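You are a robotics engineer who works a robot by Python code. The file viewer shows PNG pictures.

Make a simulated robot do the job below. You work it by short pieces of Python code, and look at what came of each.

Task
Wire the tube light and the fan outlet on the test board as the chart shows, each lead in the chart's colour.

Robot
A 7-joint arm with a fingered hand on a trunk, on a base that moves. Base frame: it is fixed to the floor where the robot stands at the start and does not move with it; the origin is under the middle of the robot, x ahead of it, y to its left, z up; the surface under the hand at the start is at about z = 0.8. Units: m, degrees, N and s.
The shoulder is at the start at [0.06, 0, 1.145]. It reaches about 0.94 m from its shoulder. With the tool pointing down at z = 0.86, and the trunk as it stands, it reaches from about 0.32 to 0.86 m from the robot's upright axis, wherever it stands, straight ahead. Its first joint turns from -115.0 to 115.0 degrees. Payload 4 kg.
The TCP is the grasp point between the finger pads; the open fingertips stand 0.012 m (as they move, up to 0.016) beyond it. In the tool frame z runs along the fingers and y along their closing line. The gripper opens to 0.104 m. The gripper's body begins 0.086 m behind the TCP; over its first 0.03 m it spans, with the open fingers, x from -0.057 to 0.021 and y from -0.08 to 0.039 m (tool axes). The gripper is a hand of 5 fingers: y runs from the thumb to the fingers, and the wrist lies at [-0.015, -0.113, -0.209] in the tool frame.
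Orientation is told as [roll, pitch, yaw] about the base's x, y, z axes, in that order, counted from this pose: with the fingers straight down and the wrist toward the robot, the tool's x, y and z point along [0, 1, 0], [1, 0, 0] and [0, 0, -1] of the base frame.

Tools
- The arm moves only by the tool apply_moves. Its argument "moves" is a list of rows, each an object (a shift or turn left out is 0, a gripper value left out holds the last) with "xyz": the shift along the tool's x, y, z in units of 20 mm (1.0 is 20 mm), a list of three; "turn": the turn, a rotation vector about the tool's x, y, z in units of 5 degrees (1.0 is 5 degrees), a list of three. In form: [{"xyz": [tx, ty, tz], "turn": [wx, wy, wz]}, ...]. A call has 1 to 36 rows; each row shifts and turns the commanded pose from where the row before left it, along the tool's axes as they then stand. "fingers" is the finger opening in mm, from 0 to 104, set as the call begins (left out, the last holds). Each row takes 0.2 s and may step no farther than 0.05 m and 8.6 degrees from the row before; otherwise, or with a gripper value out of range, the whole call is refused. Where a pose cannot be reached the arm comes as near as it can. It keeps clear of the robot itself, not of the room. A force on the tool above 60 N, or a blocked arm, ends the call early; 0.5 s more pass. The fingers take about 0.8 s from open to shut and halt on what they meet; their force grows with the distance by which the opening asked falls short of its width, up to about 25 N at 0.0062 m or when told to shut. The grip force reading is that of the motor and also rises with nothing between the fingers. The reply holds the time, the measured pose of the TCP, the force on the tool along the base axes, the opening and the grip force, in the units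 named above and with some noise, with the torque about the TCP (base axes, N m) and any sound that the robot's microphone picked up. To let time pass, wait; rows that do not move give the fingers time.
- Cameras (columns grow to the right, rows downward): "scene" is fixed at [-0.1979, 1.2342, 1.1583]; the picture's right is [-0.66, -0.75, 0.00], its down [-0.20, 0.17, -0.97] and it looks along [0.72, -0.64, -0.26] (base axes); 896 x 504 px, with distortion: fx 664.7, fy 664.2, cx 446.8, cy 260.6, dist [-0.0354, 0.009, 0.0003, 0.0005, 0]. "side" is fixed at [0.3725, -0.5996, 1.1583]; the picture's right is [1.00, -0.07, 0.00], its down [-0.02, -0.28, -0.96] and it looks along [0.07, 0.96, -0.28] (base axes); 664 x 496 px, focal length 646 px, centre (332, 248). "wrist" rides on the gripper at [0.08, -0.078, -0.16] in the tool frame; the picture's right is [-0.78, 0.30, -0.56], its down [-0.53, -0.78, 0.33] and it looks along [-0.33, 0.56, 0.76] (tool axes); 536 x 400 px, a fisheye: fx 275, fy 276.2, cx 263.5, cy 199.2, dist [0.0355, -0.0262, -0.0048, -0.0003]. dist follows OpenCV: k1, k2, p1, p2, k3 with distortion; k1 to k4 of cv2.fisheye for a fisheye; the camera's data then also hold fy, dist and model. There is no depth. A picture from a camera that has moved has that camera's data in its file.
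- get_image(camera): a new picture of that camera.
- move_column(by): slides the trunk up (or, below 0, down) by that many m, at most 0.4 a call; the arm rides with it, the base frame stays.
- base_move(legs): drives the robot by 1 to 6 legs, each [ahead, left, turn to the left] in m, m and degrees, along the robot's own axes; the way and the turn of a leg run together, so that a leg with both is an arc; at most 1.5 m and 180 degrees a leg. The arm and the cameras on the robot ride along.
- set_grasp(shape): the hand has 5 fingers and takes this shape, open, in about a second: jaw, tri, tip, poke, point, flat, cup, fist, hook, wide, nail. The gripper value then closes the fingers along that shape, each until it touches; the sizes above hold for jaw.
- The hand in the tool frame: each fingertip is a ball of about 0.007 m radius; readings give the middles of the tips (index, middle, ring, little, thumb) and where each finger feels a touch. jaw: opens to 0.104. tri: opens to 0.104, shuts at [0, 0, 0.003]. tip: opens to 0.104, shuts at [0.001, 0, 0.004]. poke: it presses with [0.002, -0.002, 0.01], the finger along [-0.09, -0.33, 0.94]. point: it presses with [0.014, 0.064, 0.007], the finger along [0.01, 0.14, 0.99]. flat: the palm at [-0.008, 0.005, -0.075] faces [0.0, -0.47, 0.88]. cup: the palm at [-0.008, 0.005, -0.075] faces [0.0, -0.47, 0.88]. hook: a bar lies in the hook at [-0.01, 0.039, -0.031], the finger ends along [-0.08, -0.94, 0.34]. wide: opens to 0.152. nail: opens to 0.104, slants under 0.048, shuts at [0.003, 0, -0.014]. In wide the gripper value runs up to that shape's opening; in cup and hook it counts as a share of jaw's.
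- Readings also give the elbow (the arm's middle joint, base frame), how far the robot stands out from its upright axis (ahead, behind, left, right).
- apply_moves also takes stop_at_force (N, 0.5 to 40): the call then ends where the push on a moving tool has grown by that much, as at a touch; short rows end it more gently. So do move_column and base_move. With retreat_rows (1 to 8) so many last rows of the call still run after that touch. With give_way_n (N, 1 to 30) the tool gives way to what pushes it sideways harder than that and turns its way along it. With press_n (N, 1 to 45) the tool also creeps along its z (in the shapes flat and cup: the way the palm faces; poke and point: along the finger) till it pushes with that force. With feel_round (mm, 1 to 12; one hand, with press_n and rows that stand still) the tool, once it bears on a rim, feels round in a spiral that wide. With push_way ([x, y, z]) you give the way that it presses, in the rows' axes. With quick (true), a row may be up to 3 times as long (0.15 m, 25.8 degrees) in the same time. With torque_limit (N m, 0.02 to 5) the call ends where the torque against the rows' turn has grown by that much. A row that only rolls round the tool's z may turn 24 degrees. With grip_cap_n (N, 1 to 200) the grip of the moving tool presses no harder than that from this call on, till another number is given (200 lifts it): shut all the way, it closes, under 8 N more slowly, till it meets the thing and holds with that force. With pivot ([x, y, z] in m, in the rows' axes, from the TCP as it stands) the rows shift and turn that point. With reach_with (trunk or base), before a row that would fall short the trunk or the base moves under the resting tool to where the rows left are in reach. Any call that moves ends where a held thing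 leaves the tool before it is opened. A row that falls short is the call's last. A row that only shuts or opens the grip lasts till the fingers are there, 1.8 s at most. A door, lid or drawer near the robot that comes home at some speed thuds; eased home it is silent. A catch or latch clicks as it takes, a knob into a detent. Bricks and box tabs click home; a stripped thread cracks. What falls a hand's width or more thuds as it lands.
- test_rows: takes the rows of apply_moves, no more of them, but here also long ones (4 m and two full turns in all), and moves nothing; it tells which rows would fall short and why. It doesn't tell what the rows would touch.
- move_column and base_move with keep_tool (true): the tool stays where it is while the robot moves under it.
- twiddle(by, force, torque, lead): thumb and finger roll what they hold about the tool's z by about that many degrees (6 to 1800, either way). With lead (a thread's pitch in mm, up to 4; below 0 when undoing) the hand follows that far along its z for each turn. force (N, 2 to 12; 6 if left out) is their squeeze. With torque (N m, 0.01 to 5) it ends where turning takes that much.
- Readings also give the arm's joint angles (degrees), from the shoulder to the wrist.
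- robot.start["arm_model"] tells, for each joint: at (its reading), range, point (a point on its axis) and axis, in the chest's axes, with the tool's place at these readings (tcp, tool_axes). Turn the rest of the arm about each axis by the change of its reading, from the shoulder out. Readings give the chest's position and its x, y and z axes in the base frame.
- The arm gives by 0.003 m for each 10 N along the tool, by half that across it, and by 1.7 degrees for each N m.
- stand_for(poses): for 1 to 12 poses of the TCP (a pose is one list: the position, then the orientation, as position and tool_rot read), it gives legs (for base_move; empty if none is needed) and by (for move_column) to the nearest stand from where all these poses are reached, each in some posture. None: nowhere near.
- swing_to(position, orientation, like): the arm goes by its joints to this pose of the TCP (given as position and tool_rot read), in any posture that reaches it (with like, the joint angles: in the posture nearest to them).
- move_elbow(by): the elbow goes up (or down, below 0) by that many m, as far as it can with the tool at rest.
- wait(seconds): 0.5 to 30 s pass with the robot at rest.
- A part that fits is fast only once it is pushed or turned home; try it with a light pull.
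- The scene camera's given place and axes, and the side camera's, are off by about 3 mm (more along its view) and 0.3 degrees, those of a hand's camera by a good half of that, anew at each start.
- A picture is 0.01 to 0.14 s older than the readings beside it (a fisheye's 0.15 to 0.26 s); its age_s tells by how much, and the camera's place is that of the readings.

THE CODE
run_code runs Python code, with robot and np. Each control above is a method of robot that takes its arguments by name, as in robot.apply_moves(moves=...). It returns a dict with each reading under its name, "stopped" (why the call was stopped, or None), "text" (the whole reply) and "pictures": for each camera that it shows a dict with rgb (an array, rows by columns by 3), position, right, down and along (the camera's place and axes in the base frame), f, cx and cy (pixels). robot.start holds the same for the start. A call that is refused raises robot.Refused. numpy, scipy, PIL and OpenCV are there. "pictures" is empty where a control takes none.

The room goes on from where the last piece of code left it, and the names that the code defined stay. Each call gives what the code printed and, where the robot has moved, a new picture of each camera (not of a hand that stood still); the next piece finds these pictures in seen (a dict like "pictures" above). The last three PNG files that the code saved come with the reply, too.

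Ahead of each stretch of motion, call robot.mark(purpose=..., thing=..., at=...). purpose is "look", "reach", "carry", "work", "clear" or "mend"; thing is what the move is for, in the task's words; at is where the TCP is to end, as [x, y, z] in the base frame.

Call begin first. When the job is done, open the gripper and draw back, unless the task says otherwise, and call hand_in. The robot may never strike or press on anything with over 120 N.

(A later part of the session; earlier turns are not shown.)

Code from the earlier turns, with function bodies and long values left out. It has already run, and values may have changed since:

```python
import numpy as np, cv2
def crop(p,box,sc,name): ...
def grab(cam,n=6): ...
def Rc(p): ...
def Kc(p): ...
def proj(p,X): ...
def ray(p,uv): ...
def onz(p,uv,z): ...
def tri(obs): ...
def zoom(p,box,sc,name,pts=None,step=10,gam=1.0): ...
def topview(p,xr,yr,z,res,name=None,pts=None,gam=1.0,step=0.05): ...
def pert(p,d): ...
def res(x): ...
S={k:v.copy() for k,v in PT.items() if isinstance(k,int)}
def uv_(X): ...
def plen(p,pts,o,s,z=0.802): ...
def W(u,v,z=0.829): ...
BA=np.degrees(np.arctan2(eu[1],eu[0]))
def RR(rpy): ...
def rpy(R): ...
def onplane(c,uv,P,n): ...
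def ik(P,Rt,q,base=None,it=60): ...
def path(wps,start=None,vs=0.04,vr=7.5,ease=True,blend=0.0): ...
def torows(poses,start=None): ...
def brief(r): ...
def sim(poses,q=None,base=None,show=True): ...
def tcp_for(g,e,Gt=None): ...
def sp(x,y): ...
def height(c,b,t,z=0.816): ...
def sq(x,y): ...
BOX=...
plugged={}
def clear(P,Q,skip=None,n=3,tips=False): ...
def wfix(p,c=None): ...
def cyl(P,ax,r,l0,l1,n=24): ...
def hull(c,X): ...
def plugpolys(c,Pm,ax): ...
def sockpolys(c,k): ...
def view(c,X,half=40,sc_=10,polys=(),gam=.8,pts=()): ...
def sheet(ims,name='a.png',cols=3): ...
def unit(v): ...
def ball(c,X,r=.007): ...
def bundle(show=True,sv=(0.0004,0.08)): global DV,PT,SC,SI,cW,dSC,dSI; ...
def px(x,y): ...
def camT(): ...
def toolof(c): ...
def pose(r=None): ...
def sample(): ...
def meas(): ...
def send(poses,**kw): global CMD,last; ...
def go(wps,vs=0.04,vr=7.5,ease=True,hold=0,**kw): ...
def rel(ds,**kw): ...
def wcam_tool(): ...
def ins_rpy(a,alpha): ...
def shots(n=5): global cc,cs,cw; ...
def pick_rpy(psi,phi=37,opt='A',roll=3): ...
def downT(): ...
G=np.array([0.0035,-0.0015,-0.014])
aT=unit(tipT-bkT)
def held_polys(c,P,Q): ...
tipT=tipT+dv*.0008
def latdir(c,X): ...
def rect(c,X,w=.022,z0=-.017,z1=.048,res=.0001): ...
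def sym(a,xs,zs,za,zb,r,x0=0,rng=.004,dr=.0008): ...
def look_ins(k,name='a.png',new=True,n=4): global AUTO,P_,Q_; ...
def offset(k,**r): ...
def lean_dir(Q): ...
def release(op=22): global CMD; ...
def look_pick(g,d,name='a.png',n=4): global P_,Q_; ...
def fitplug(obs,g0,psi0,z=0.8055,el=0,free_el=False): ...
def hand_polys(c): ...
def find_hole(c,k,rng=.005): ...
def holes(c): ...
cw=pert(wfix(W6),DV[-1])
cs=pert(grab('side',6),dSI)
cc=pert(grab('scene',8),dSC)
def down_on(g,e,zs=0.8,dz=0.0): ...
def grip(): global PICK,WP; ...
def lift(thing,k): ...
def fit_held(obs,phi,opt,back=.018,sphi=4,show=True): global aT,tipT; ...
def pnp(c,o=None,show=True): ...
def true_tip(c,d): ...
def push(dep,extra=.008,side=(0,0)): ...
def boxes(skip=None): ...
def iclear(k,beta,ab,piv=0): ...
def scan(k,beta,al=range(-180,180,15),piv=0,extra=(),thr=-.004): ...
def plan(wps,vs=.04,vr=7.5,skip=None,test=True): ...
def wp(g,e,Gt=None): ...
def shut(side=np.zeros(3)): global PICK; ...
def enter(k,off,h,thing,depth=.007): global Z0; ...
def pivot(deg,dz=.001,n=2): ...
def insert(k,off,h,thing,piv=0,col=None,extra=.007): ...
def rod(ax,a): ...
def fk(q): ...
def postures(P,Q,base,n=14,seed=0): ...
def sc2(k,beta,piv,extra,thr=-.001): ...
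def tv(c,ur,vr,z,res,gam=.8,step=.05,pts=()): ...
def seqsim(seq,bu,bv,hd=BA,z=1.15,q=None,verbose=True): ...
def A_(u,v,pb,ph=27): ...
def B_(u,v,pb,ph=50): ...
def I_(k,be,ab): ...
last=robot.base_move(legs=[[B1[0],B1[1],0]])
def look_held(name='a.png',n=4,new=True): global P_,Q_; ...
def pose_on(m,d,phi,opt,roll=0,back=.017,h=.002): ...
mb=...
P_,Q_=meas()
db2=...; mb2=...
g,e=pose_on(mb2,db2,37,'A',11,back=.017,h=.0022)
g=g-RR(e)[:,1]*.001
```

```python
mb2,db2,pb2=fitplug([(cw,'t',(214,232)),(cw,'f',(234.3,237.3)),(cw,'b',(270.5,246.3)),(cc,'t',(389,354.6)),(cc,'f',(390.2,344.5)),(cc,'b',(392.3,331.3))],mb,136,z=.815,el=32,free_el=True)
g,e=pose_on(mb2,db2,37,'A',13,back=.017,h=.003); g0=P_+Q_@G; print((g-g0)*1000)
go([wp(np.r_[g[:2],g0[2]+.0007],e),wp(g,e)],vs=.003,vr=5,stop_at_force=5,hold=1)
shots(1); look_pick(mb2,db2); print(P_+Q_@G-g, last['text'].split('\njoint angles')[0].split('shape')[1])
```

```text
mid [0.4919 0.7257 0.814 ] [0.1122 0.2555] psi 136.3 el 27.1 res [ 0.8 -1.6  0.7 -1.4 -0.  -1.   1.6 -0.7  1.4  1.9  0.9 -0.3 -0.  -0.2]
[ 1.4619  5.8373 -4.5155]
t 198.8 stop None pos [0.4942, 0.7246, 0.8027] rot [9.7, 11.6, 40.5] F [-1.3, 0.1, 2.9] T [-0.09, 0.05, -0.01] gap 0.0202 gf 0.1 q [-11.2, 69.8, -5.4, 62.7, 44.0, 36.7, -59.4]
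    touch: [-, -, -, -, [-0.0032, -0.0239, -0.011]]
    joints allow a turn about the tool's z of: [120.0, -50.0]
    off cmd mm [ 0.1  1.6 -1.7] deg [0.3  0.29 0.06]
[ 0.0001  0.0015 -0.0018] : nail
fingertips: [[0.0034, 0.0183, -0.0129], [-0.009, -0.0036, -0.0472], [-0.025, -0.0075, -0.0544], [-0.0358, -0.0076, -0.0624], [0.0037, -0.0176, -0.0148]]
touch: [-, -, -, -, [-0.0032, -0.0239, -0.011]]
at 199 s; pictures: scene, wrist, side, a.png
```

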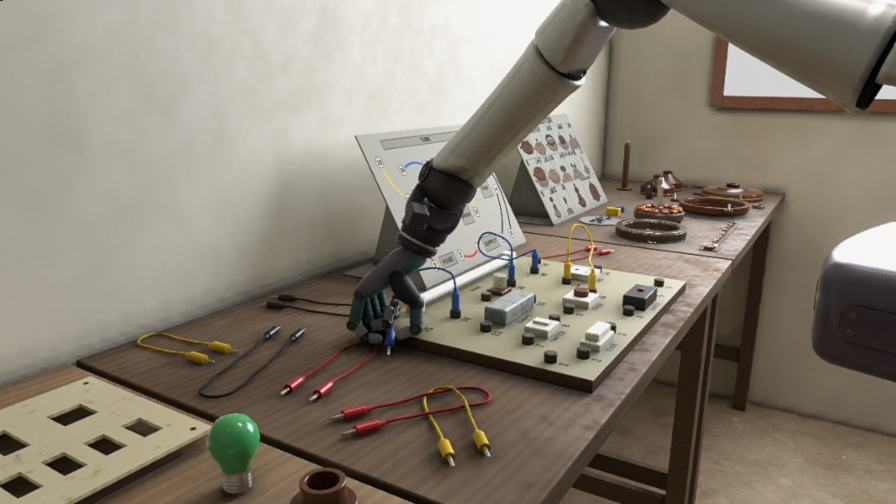

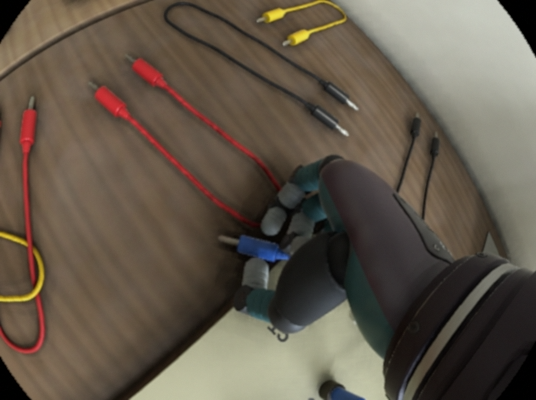

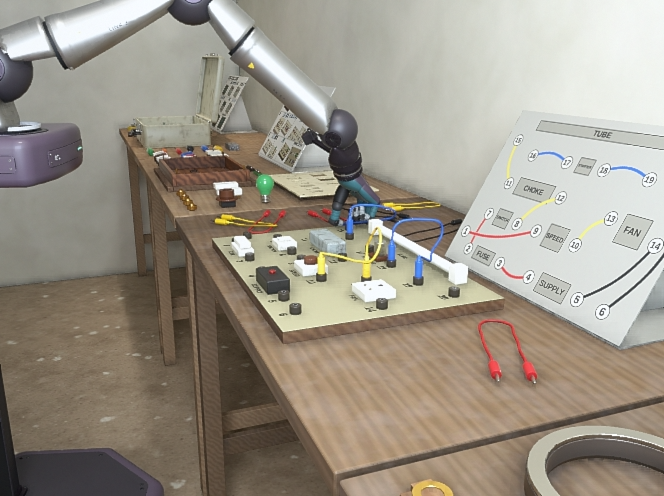

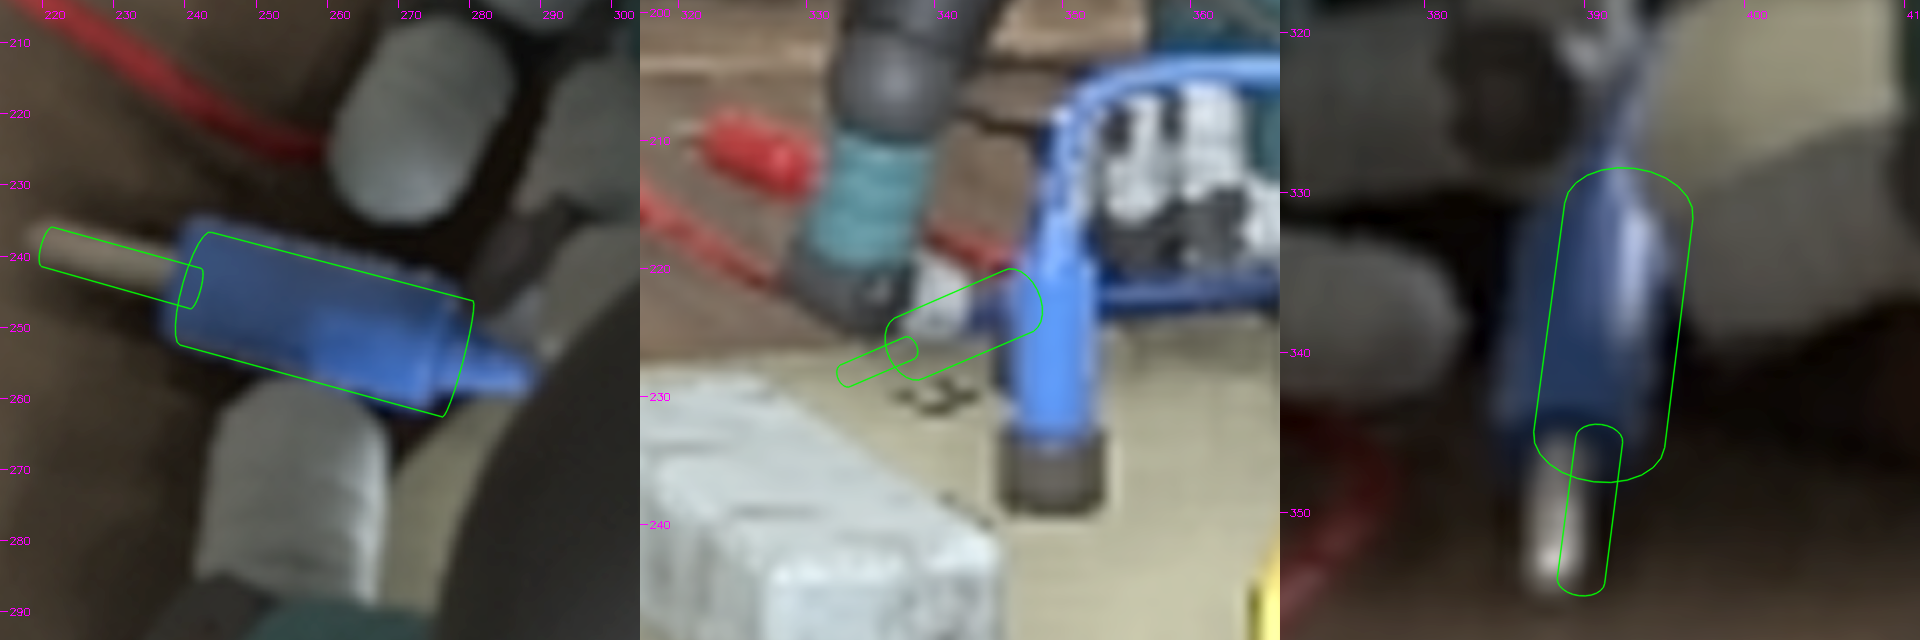

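```python
rel([[0,0,0]]*5,fingers=0,grip_cap_n=5)
if last['finger_gap']>.004:
    lift('second blue plug to socket 17',17)
    fit_held([('w','f',(239.5,240.8)),('w','b',(274,253.5))],35,'A',back=.017,sphi=1)
    look_held()
```

```text
t 200.9 stop None pos [0.4944, 0.7239, 0.8028] rot [9.7, 11.4, 40.5] F [-0.9, 0.7, 0.9] T [-0.01, 0.0, -0.02] gap 0.0062 gf 3.4 q [-11.1, 69.7, -5.3, 62.8, 44.1, 36.6, -59.7]
    mean force: [-0.76, 1.06, 2.0]
    touch: [[0.0032, 0.0041, -0.0131], -, -, -, [0.0019, -0.0087, -0.0131]]
    joints allow a turn about the tool's z of: [120.0, -50.0]
    off cmd mm [ 0.4  1.1 -1.4] deg [0.35 0.17 0.1 ]
t 202.0 stop None pos [0.4939, 0.7243, 0.8225] rot [9.7, 11.4, 40.5] F [0.8, 0.1, 0.9] T [0.01, -0.02, 0.04] gap 0.006 gf 3.5 q [-11.5, 67.4, -5.8, 63.9, 43.4, 37.7, -58.5]
    touch: [[0.0035, 0.0043, -0.0125], -, -, -, [0.0021, -0.0071, -0.0133]]
    joints allow a turn about the tool's z of: [120.0, -50.0]
    off cmd mm [-0.2  1.2 -0.1] deg [0.14 0.09 0.07]
t 203.0 stop None pos [0.4941, 0.7245, 0.838] rot [9.8, 11.5, 40.5] F [0.0, 0.5, -0.9] T [0.03, 0.02, -0.02] gap 0.0048 gf 8.1 q [-11.6, 65.5, -6.2, 64.5, 42.8, 38.8, -57.5]
    touch: [[0.0021, 0.0041, -0.0118], -, -, -, [0.0029, -0.0076, -0.0111]]
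    joints allow a turn about the tool's z of: [120.0, -50.0]
    off cmd mm [ 0.2  0.2 -0.3] deg [ 0.12  0.13 -0.02]
phi 35.1 yaw 4.3 h,y,back,kin mm [ 3.   0.2 17.6  0.   0.   0. ] res [-0.8 -0.   0.8  0.2]
at 203 s; pictures: scene, wrist, side, a.png
```

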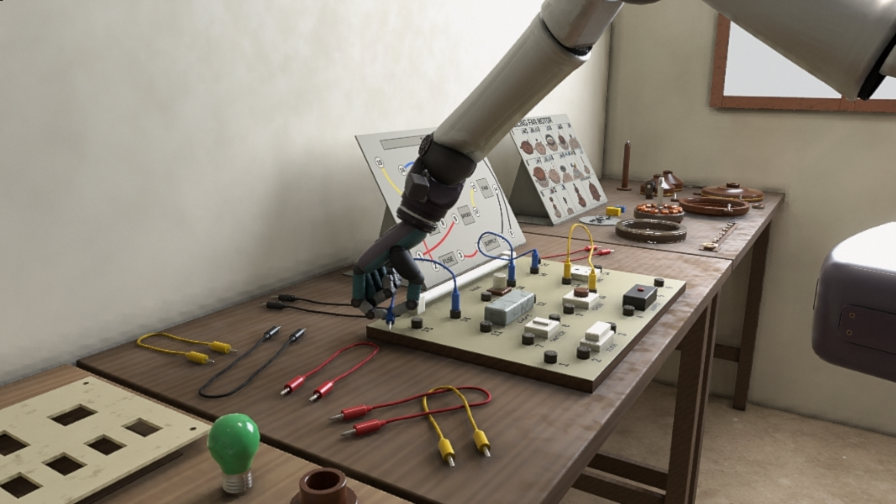

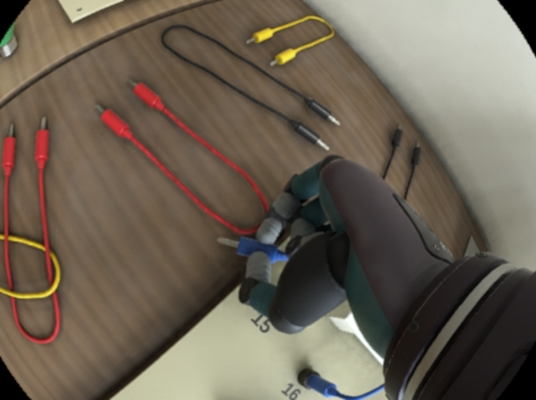

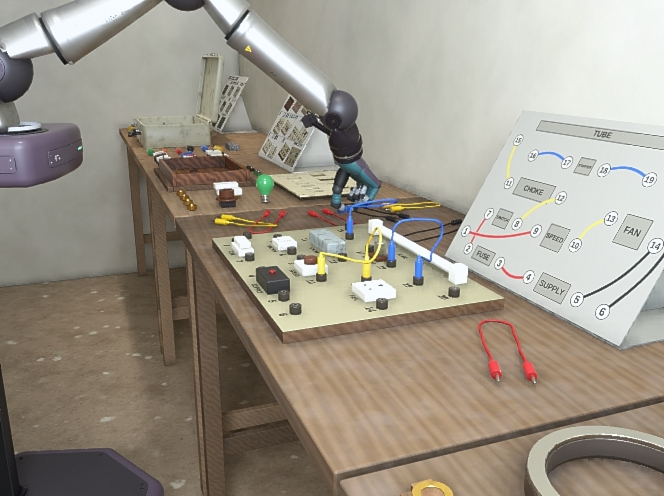

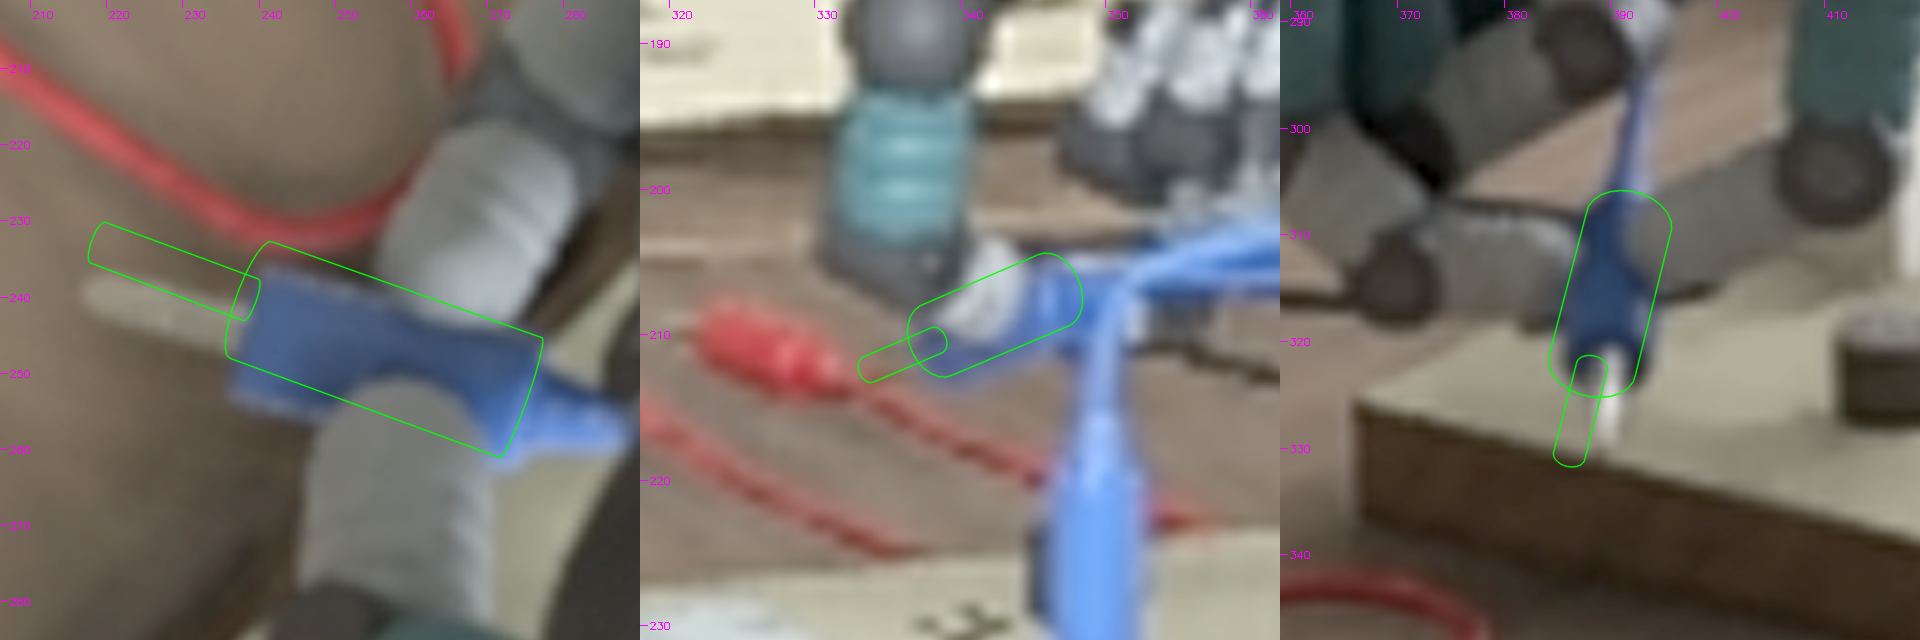

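```python
fit_held([('w','t',(217,239.3)),('w','f',(238.3,244.7)),('w','b',(273.5,254.5)),(cc,'t',(389,329)),(cc,'f',(390,321))],31,'A',back=.017)
k=17
for ab in (30,40,45,50,55,60):
    eI=ins_rpy(aT,ab+BA); print(ab,np.round(eI,1),clear(tcp_for(S[k]+[0,0,-.0155],eI,tipT),RR(eI),k,2))
eI=ins_rpy(aT,49+BA)
wps=[wp(W(.10,.235,.90),[0,8,44]),wp(W(.085,.14,.945),[-25,3,55]),wp(S[k]+[0,0,.06],[eI[0]+8,eI[1],eI[2]-3],tipT),wp(S[k]+[0,0,.027],eI,tipT),wp(S[k]+[0,0,.009],eI,tipT)]
if plan(wps,vs=.03,skip=k):
    go(wps,vs=.03,hold=1)
    shots(1); look_ins(k)
```

```text
phi 34.3 yaw -1.5 h,y,back,kin mm [ 3.2 -1.2 17.3  0.6  0.2  1.1] res [-0.6 -0.7 -0.9  0.1  1.8  0.2  0.   0.4  0.1  0.1]
30 [-55.7  -1.5  46.8] [(0.0049, 'thIP-thMCP0', 'choke'), (0.0126, 'cam', 'switch')]
40 [-55.7  -1.5  56.8] [(0.0062, 'thIP-thMCP0', 'choke'), (0.0156, 'idxMCP', 'p16')]
45 [-55.7  -1.5  61.8] [(0.008, 'thIP-thMCP0', 'choke'), (0.0148, 'cam', 'fusetop')]
50 [-55.7  -1.5  66.8] [(0.0104, 'thIP-thMCP0', 'choke'), (0.0133, 'cam', 'fusetop')]
55 [-55.7  -1.5  71.8] [(0.0114, 'thIP', 'starter'), (0.013, 'thIP-thMCP0', 'choke')]
60 [-55.7  -1.5  76.8] [(0.0083, 'thIP', 'starter'), (0.0154, 'thIP-thMCP1', 'choke')]
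sim q [ -1.  47.   4.  86.  41.  18. -91.] err 0.0001 margin 65 elbow [0.15 0.56 1.38] wrist [0.4  0.59 1.14]
sim q [  48.   70.   56.   95.   14.  -13. -135.] err 0.0002 margin 37 elbow [0.11 0.31 1.26] wrist [0.35 0.47 1.06]
sim q [  53.   86.   61.   95.   -3.  -20. -141.] err 0.0001 margin 31 elbow [0.1  0.27 1.16] wrist [0.33 0.47 0.99]
13 rows; clearance (0.0241, 'ttip-thIP0', 'starter')
every row is in reach
t 206.7 stop None pos [0.5342, 0.5139, 0.8634] rot [-55.3, -1.5, 65.8] F [-0.1, 0.3, 0.2] T [0.0, -0.02, 0.01] gap 0.003 gf 8.2 q [52.5, 86.1, 60.5, 94.5, -3.9, -19.7, -140.1]
    touch: [[0.0025, 0.0034, -0.013], -, -, -, [0.0036, -0.0074, -0.0109]]
    joints allow a turn about the tool's z of: [20.0, -270.0]
    off cmd mm [ 1.4 -0.1 -1.8] deg [0.16 0.27 0.  ]
w socket -0.6  body 0.3 (pred 0.0)  pin 0.1 (pred 0.0) l [-0.01 -1.  ]
s socket 0.5  body 3.1 (pred 1.3)  pin 1.5 (pred 1.3) l [ 0.99 -0.13]
c socket -0.1  body -2.4 (pred -0.9)  pin -1.5 (pred -0.9) l [-0.71 -0.71]
pred tip-socket mm [1.2 0.  7.2] axis [-0.005  0.003 -1.   ]
at 209 s; pictures: scene, wrist, side, a.png
```

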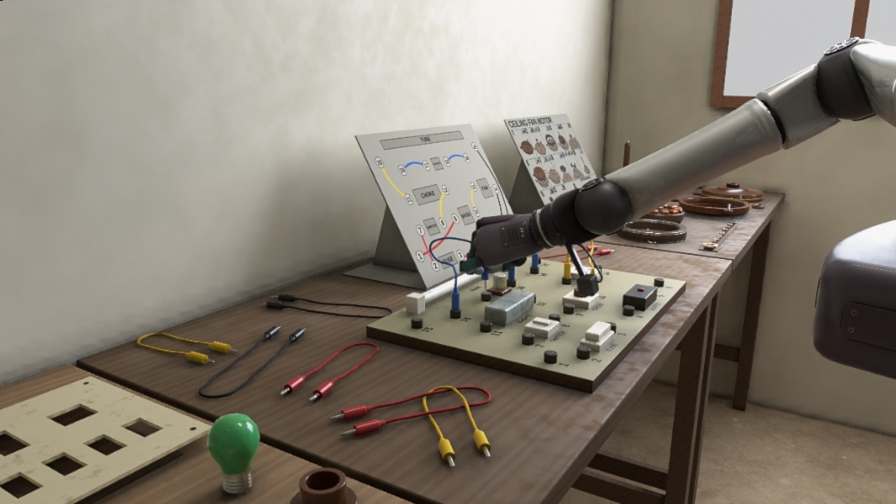

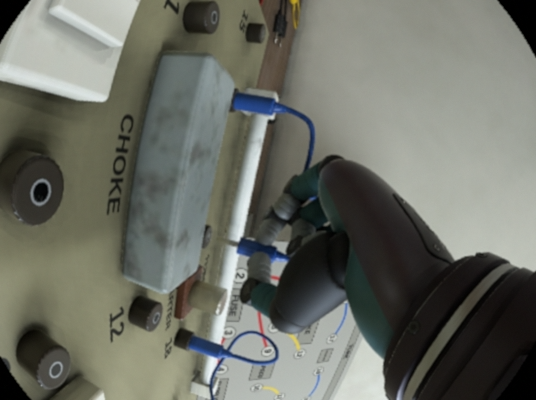

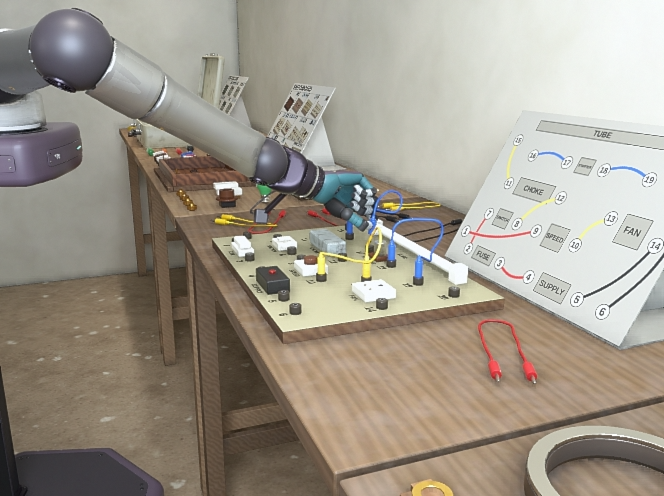

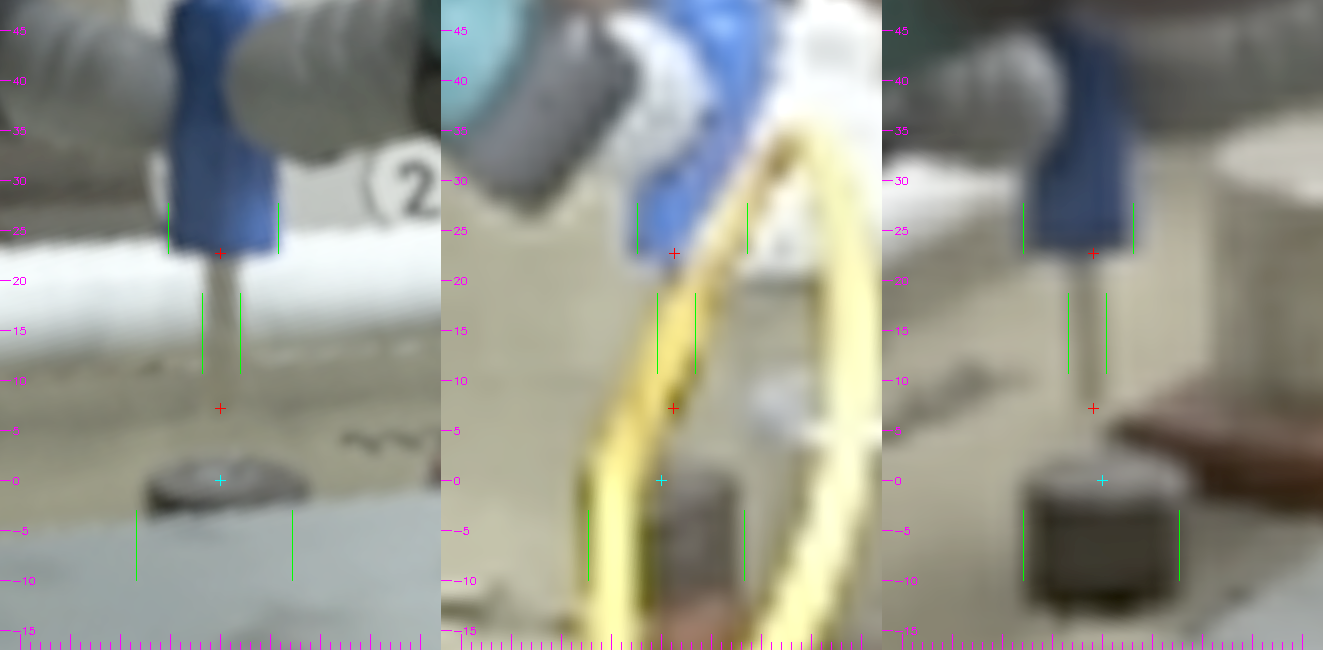

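```python
off=offset(k,w=-.6,c=-1.0)
insert(k,off,.007,'blue plug into socket 17'); print(last['text'].split('\njoint angles')[0].split('finger_gap')[1])
shots(3); sheet([view(cw,S[k]+[0,0,.02],60,5),view(cs,S[k]+[0,0,.02],40,7.5),view(cc,S[k]+[0,0,.02],70,300/70)],'a.png')
```

```text
offset mm [0.91 0.58] resid [ 0.02 -0.02 -0.05  0.08]
t 211.1 stop stopped in row 7: the force on the tool changed by as much as was asked; the commanded pose now lies on the row's line, as far along as the tool got pos [0.5326, 0.5132, 0.8508] rot [-55.8, -1.4, 65.9] F [-0.6, 0.0, -1.4] T [0.04, -0.04, -0.02] gap 0.0031 gf 17.8 q [52.9, 88.3, 60.4, 94.1, -6.2, -20.2, -140.2]
    touch: [[0.0058, 0.0036, -0.0078], -, -, -, [0.0033, -0.0074, -0.011]]
    joints allow a turn about the tool's z of: [20.0, -260.0]
    stopped in row 7: the force on the tool changed by as much as was asked; the commanded pose now lies on the row's line, as far along as the tool got
depth mm 6.0
t 213.8 stop stopped in row 10: the force on the tool changed by as much as was asked; the commanded pose now lies on the row's line, as far along as the tool got pos [0.5315, 0.5132, 0.8434] rot [-55.9, -1.5, 66.1] F [-4.1, -1.1, 2.5] T [-0.01, -0.04, 0.03] gap 0.0032 gf 25.5 q [52.9, 89.5, 60.3, 93.5, -8.0, -20.3, -139.7]
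    touch: [[0.0038, 0.0036, -0.0104], -, -, -, [0.0025, -0.0066, -0.0113]]
    joints allow a turn about the tool's z of: [20.0, -250.0]
    stopped in row 10: the force on the tool changed by as much as was asked; the commanded pose now lies on the row's line, as far along as the tool got
depth mm 13.0
NOT home
: 0.0032
grasp_force: 25.5
shape: nail
fingertips: [[0.004, 0.007, -0.0134], [-0.008, -0.0018, -0.059], [-0.0254, -0.0048, -0.0659], [-0.0365, -0.0049, -0.0711], [0.0004, -0.0124, -0.0156]]
touch: [[0.0038, 0.0036, -0.0104], -, -, -, [0.0025, -0.0066, -0.0113]]
at 214 s; pictures: scene, wrist, side, a.png
```

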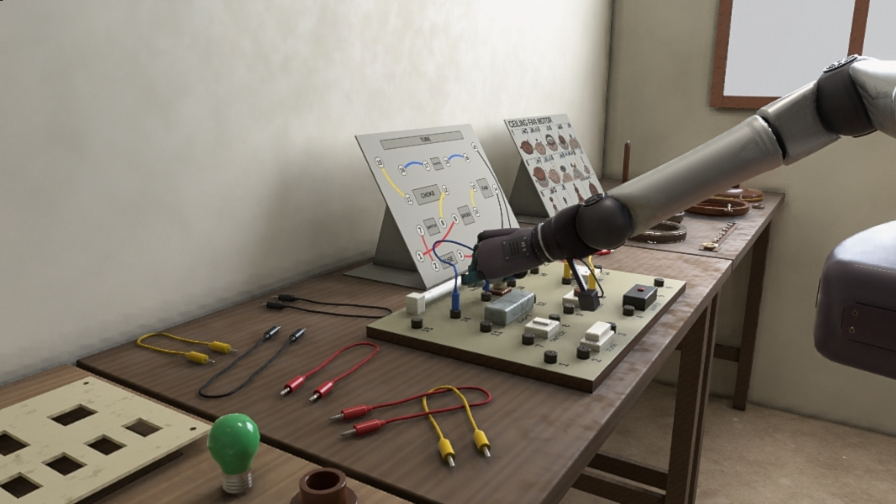

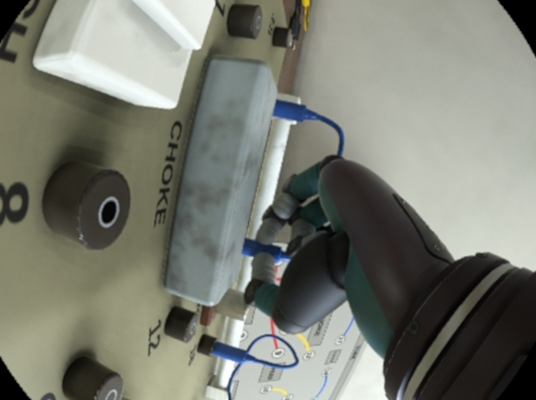

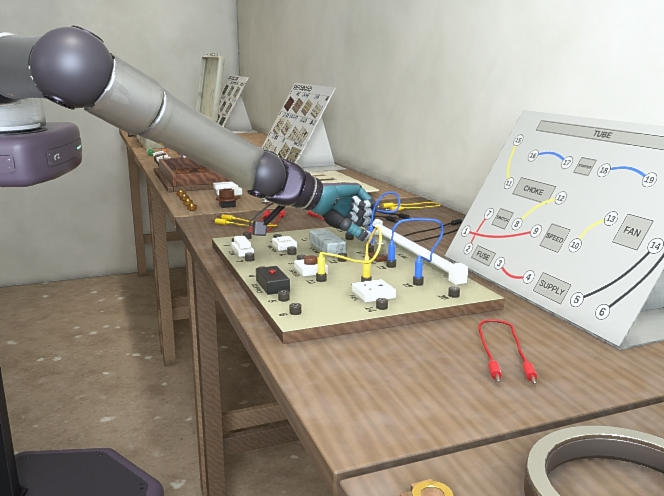

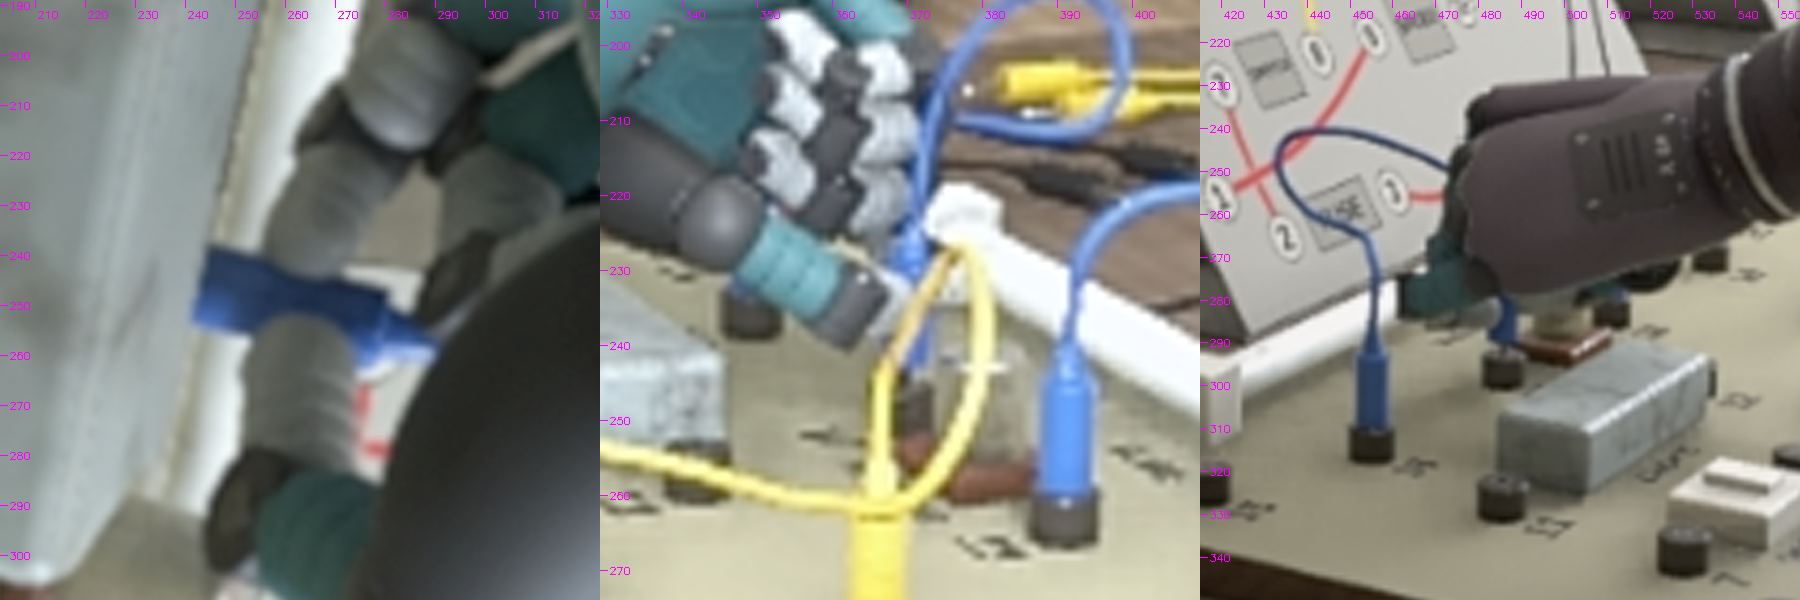

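```python
r=rel([[-.002,-.0005,0]]+[[0,0,-.002]]*5+[[0,0,0]],fingers=0,grip_cap_n=200,stop_at_force=16)
print('depth mm %.1f'%((Z0-meas()[0][2])*1000))
if 'snap' in r['text']: plugged[17]='blue'
shots(3); sheet([view(cw,S[k]+[0,0,.02],40,7.5),view(cs,S[k]+[0,0,.02],25,12),view(cc,S[k]+[0,0,.01],25,12)],'a.png')
```

```text
t 215.3 stop None pos [0.5306, 0.5127, 0.8369] rot [-56.2, -1.4, 66.0] F [0.6, 0.1, 9.7] T [-0.01, 0.07, -0.01] gap 0.0029 gf 24.6 q [53.0, 90.6, 60.2, 93.2, -9.3, -20.5, -139.5]
    touch: [[0.0031, 0.0039, -0.0095], -, -, -, [0.0022, -0.0073, -0.0114]]
    joints allow a turn about the tool's z of: [20.0, -250.0]
    heard: snap
    off cmd mm [0.8 0.1 4.5] deg [-0.1  -0.26 -0.03]
depth mm 18.5
at 215 s; pictures: scene, wrist, side, a.png
```

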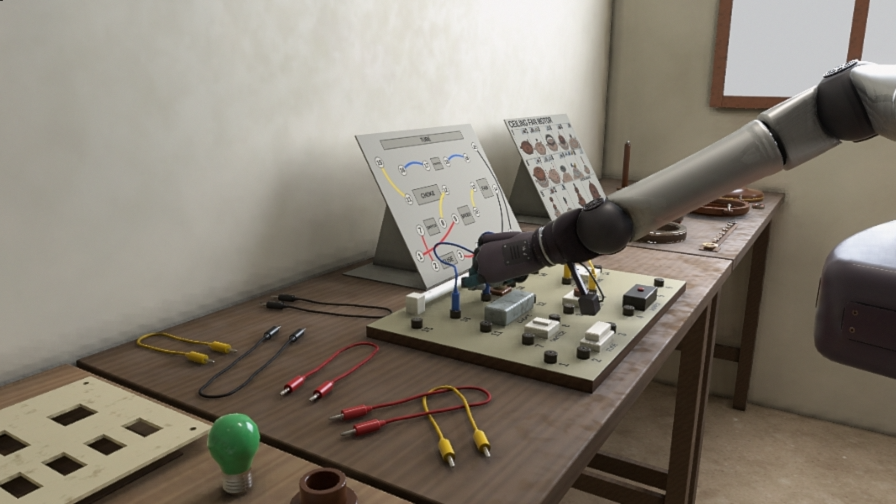

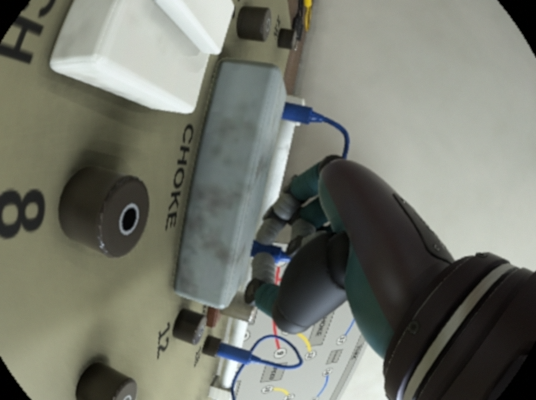

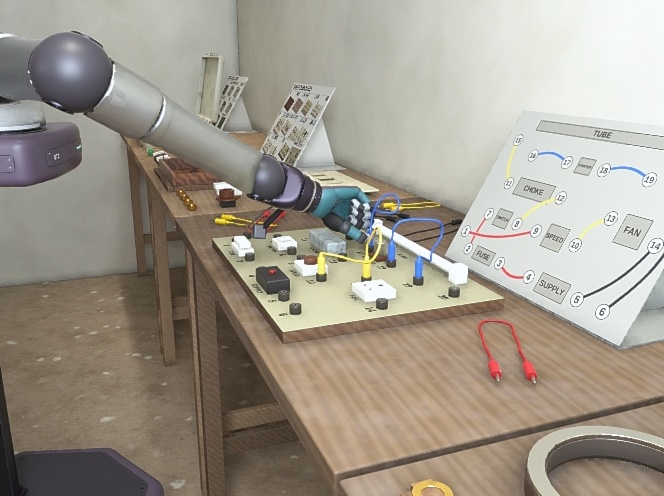

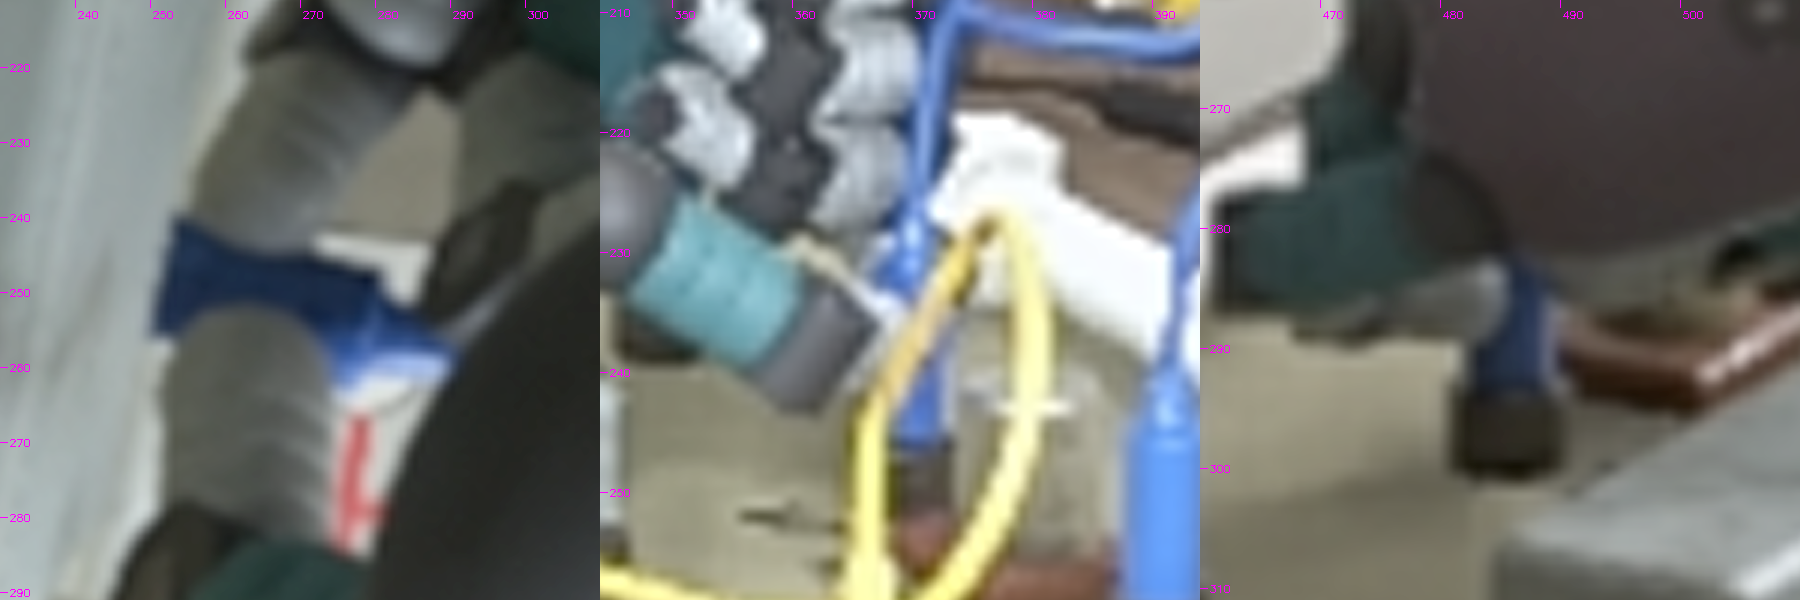

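```python
release(18)
mR,dR=np.array([.326,.882,.8055]),np.array([np.cos(np.radians(83)),np.sin(np.radians(83)),0])
shots(3)
sheet([view(c,mR,h,320/h,plugpolys(c,mR,dR)) for c,h in ((cs,25),(cc,40))]+[view(cc,(455,400),45,7.1)],'a.png')
```

```text
t 217.0 stop None pos [0.5029, 0.5247, 0.8932] rot [-56.0, -1.5, 65.9] F [-0.2, -0.1, -0.6] T [0.0, 0.03, -0.01] gap 0.0186 gf 0.1 q [54.6, 81.8, 60.3, 102.7, -3.4, -24.3, -138.3]
    joints allow a turn about the tool's z of: [30.0, -270.0]
    off cmd mm [ 1.  -0.6  0.4] deg [ 0.02 -0.05 -0.16]
at 217 s; pictures: scene, wrist, side, a.png
```

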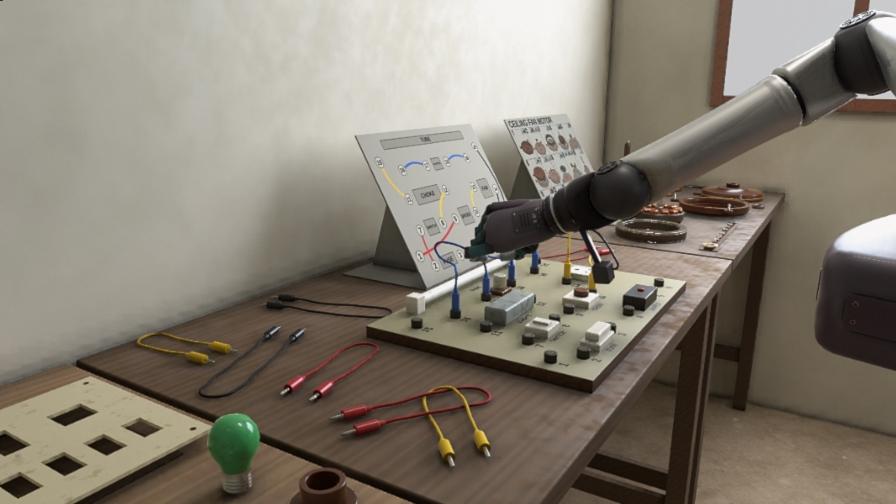

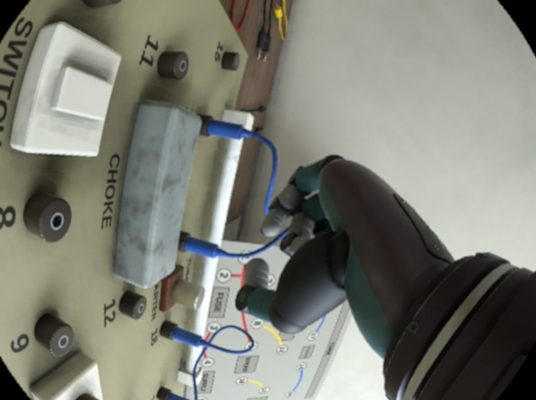

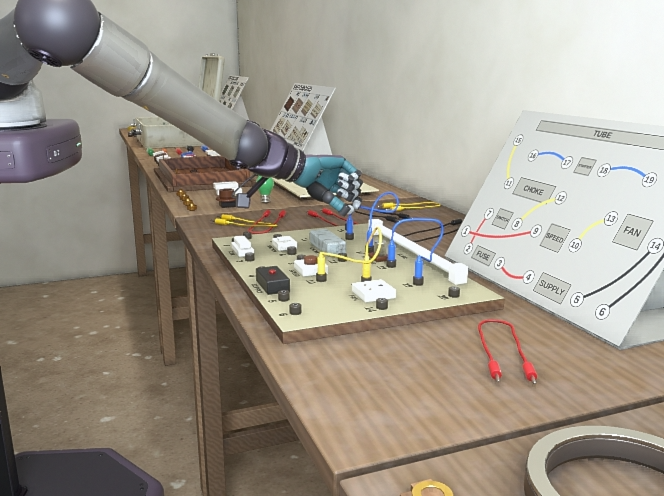

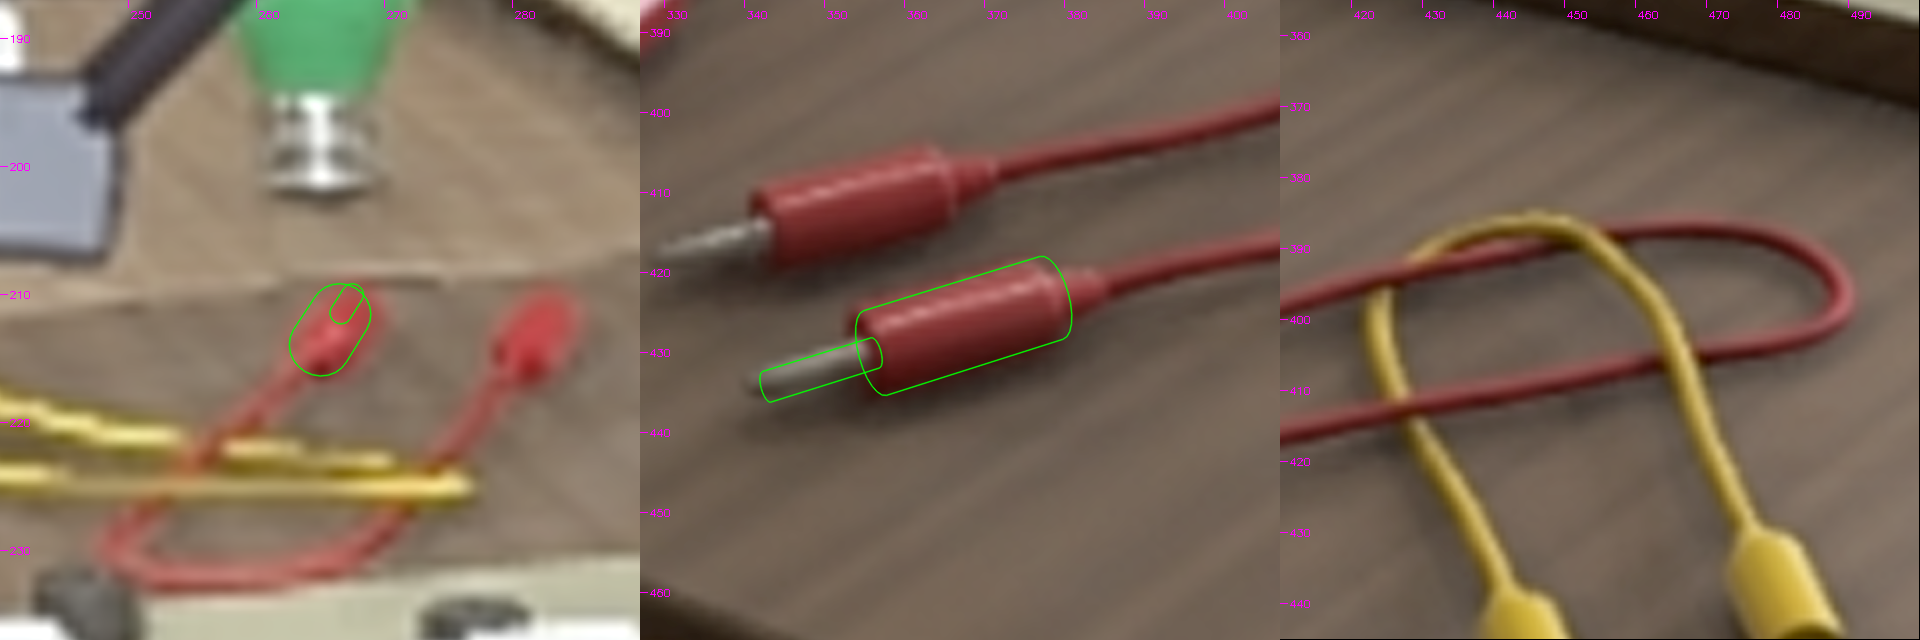

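```python
for be in (-63,-68,-73):
    print(be,[(ab,)+iclear(8,be,ab) for ab in (50,70,80,90,100,110,150,160)])
mY,dY=np.array([.229,.810,.8055]),np.array([np.cos(np.radians(149)),np.sin(np.radians(149)),0])
sheet([view(c,mY,h,320/h,plugpolys(c,mY,dY)) for c,h in ((cs,25),(cc,30))],'a.png')
```

```text
-63 [(50, 0.0012, 'idxDIP', 'switch'), (70, 0.0012, 'idxDIP', 'switch'), (80, 0.0012, 'idxDIP', 'switch'), (90, 0.0012, 'idxDIP', 'switch'), (100, 0.0012, 'idxDIP', 'switch'), (110, 0.0012, 'idxDIP', 'switch'), (150, 0.0011, 'camarm', 'p10'), (160, 0.0069, 'cam', 'board')]
-68 [(50, 0.0009, 'idxDIP', 'switch'), (70, 0.0009, 'idxDIP', 'switch'), (80, 0.0009, 'idxDIP', 'switch'), (90, 0.0009, 'idxDIP', 'switch'), (100, 0.0009, 'idxDIP', 'switch'), (110, 0.0009, 'idxDIP', 'switch'), (150, -0.0081, 'cam', 'board'), (160, -0.0081, 'cam', 'board')]
-73 [(50, 0.0007, 'idxDIP', 'switch'), (70, 0.0007, 'idxDIP', 'switch'), (80, 0.0007, 'idxDIP', 'switch'), (90, 0.0007, 'idxDIP', 'switch'), (100, -0.0044, 'cam', 'table'), (110, -0.007, 'cam', 'table'), (150, -0.018, 'cam', 'board'), (160, -0.018, 'cam', 'board')]
at 217 s; pictures: a.png
```

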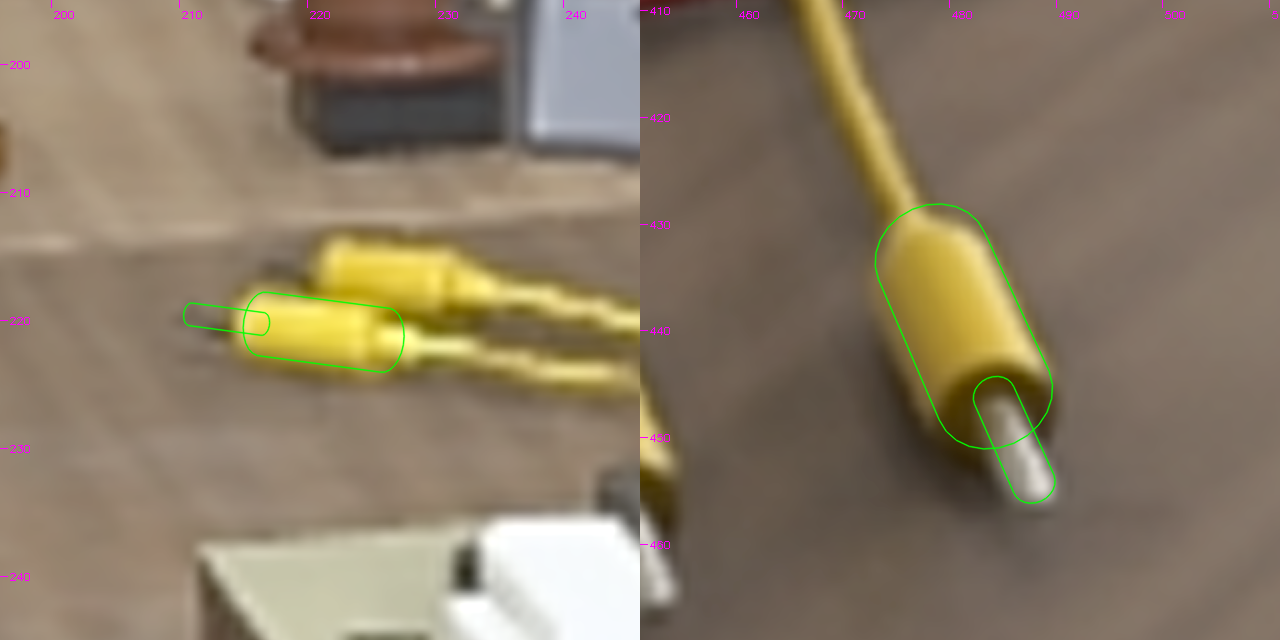

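```python
def boxp(c,b,z0=.816):
    u0,u1,v0,v1,z=b; T=[W(u0,v0,z),W(u1,v0,z),W(u1,v1,z),W(u0,v1,z)]
    return [proj(c,np.array(T))]
X=W(-.054,.13,.828)
sheet([view(c,X,h,320/h,boxp(c,BOX['switch'])+boxp(c,(-.075,-.035,.11,.15,.816))) for c,h in ((cw,85),(cs,22),(cc,28))],'a.png')
```

```text
at 217 s; pictures: a.png
```

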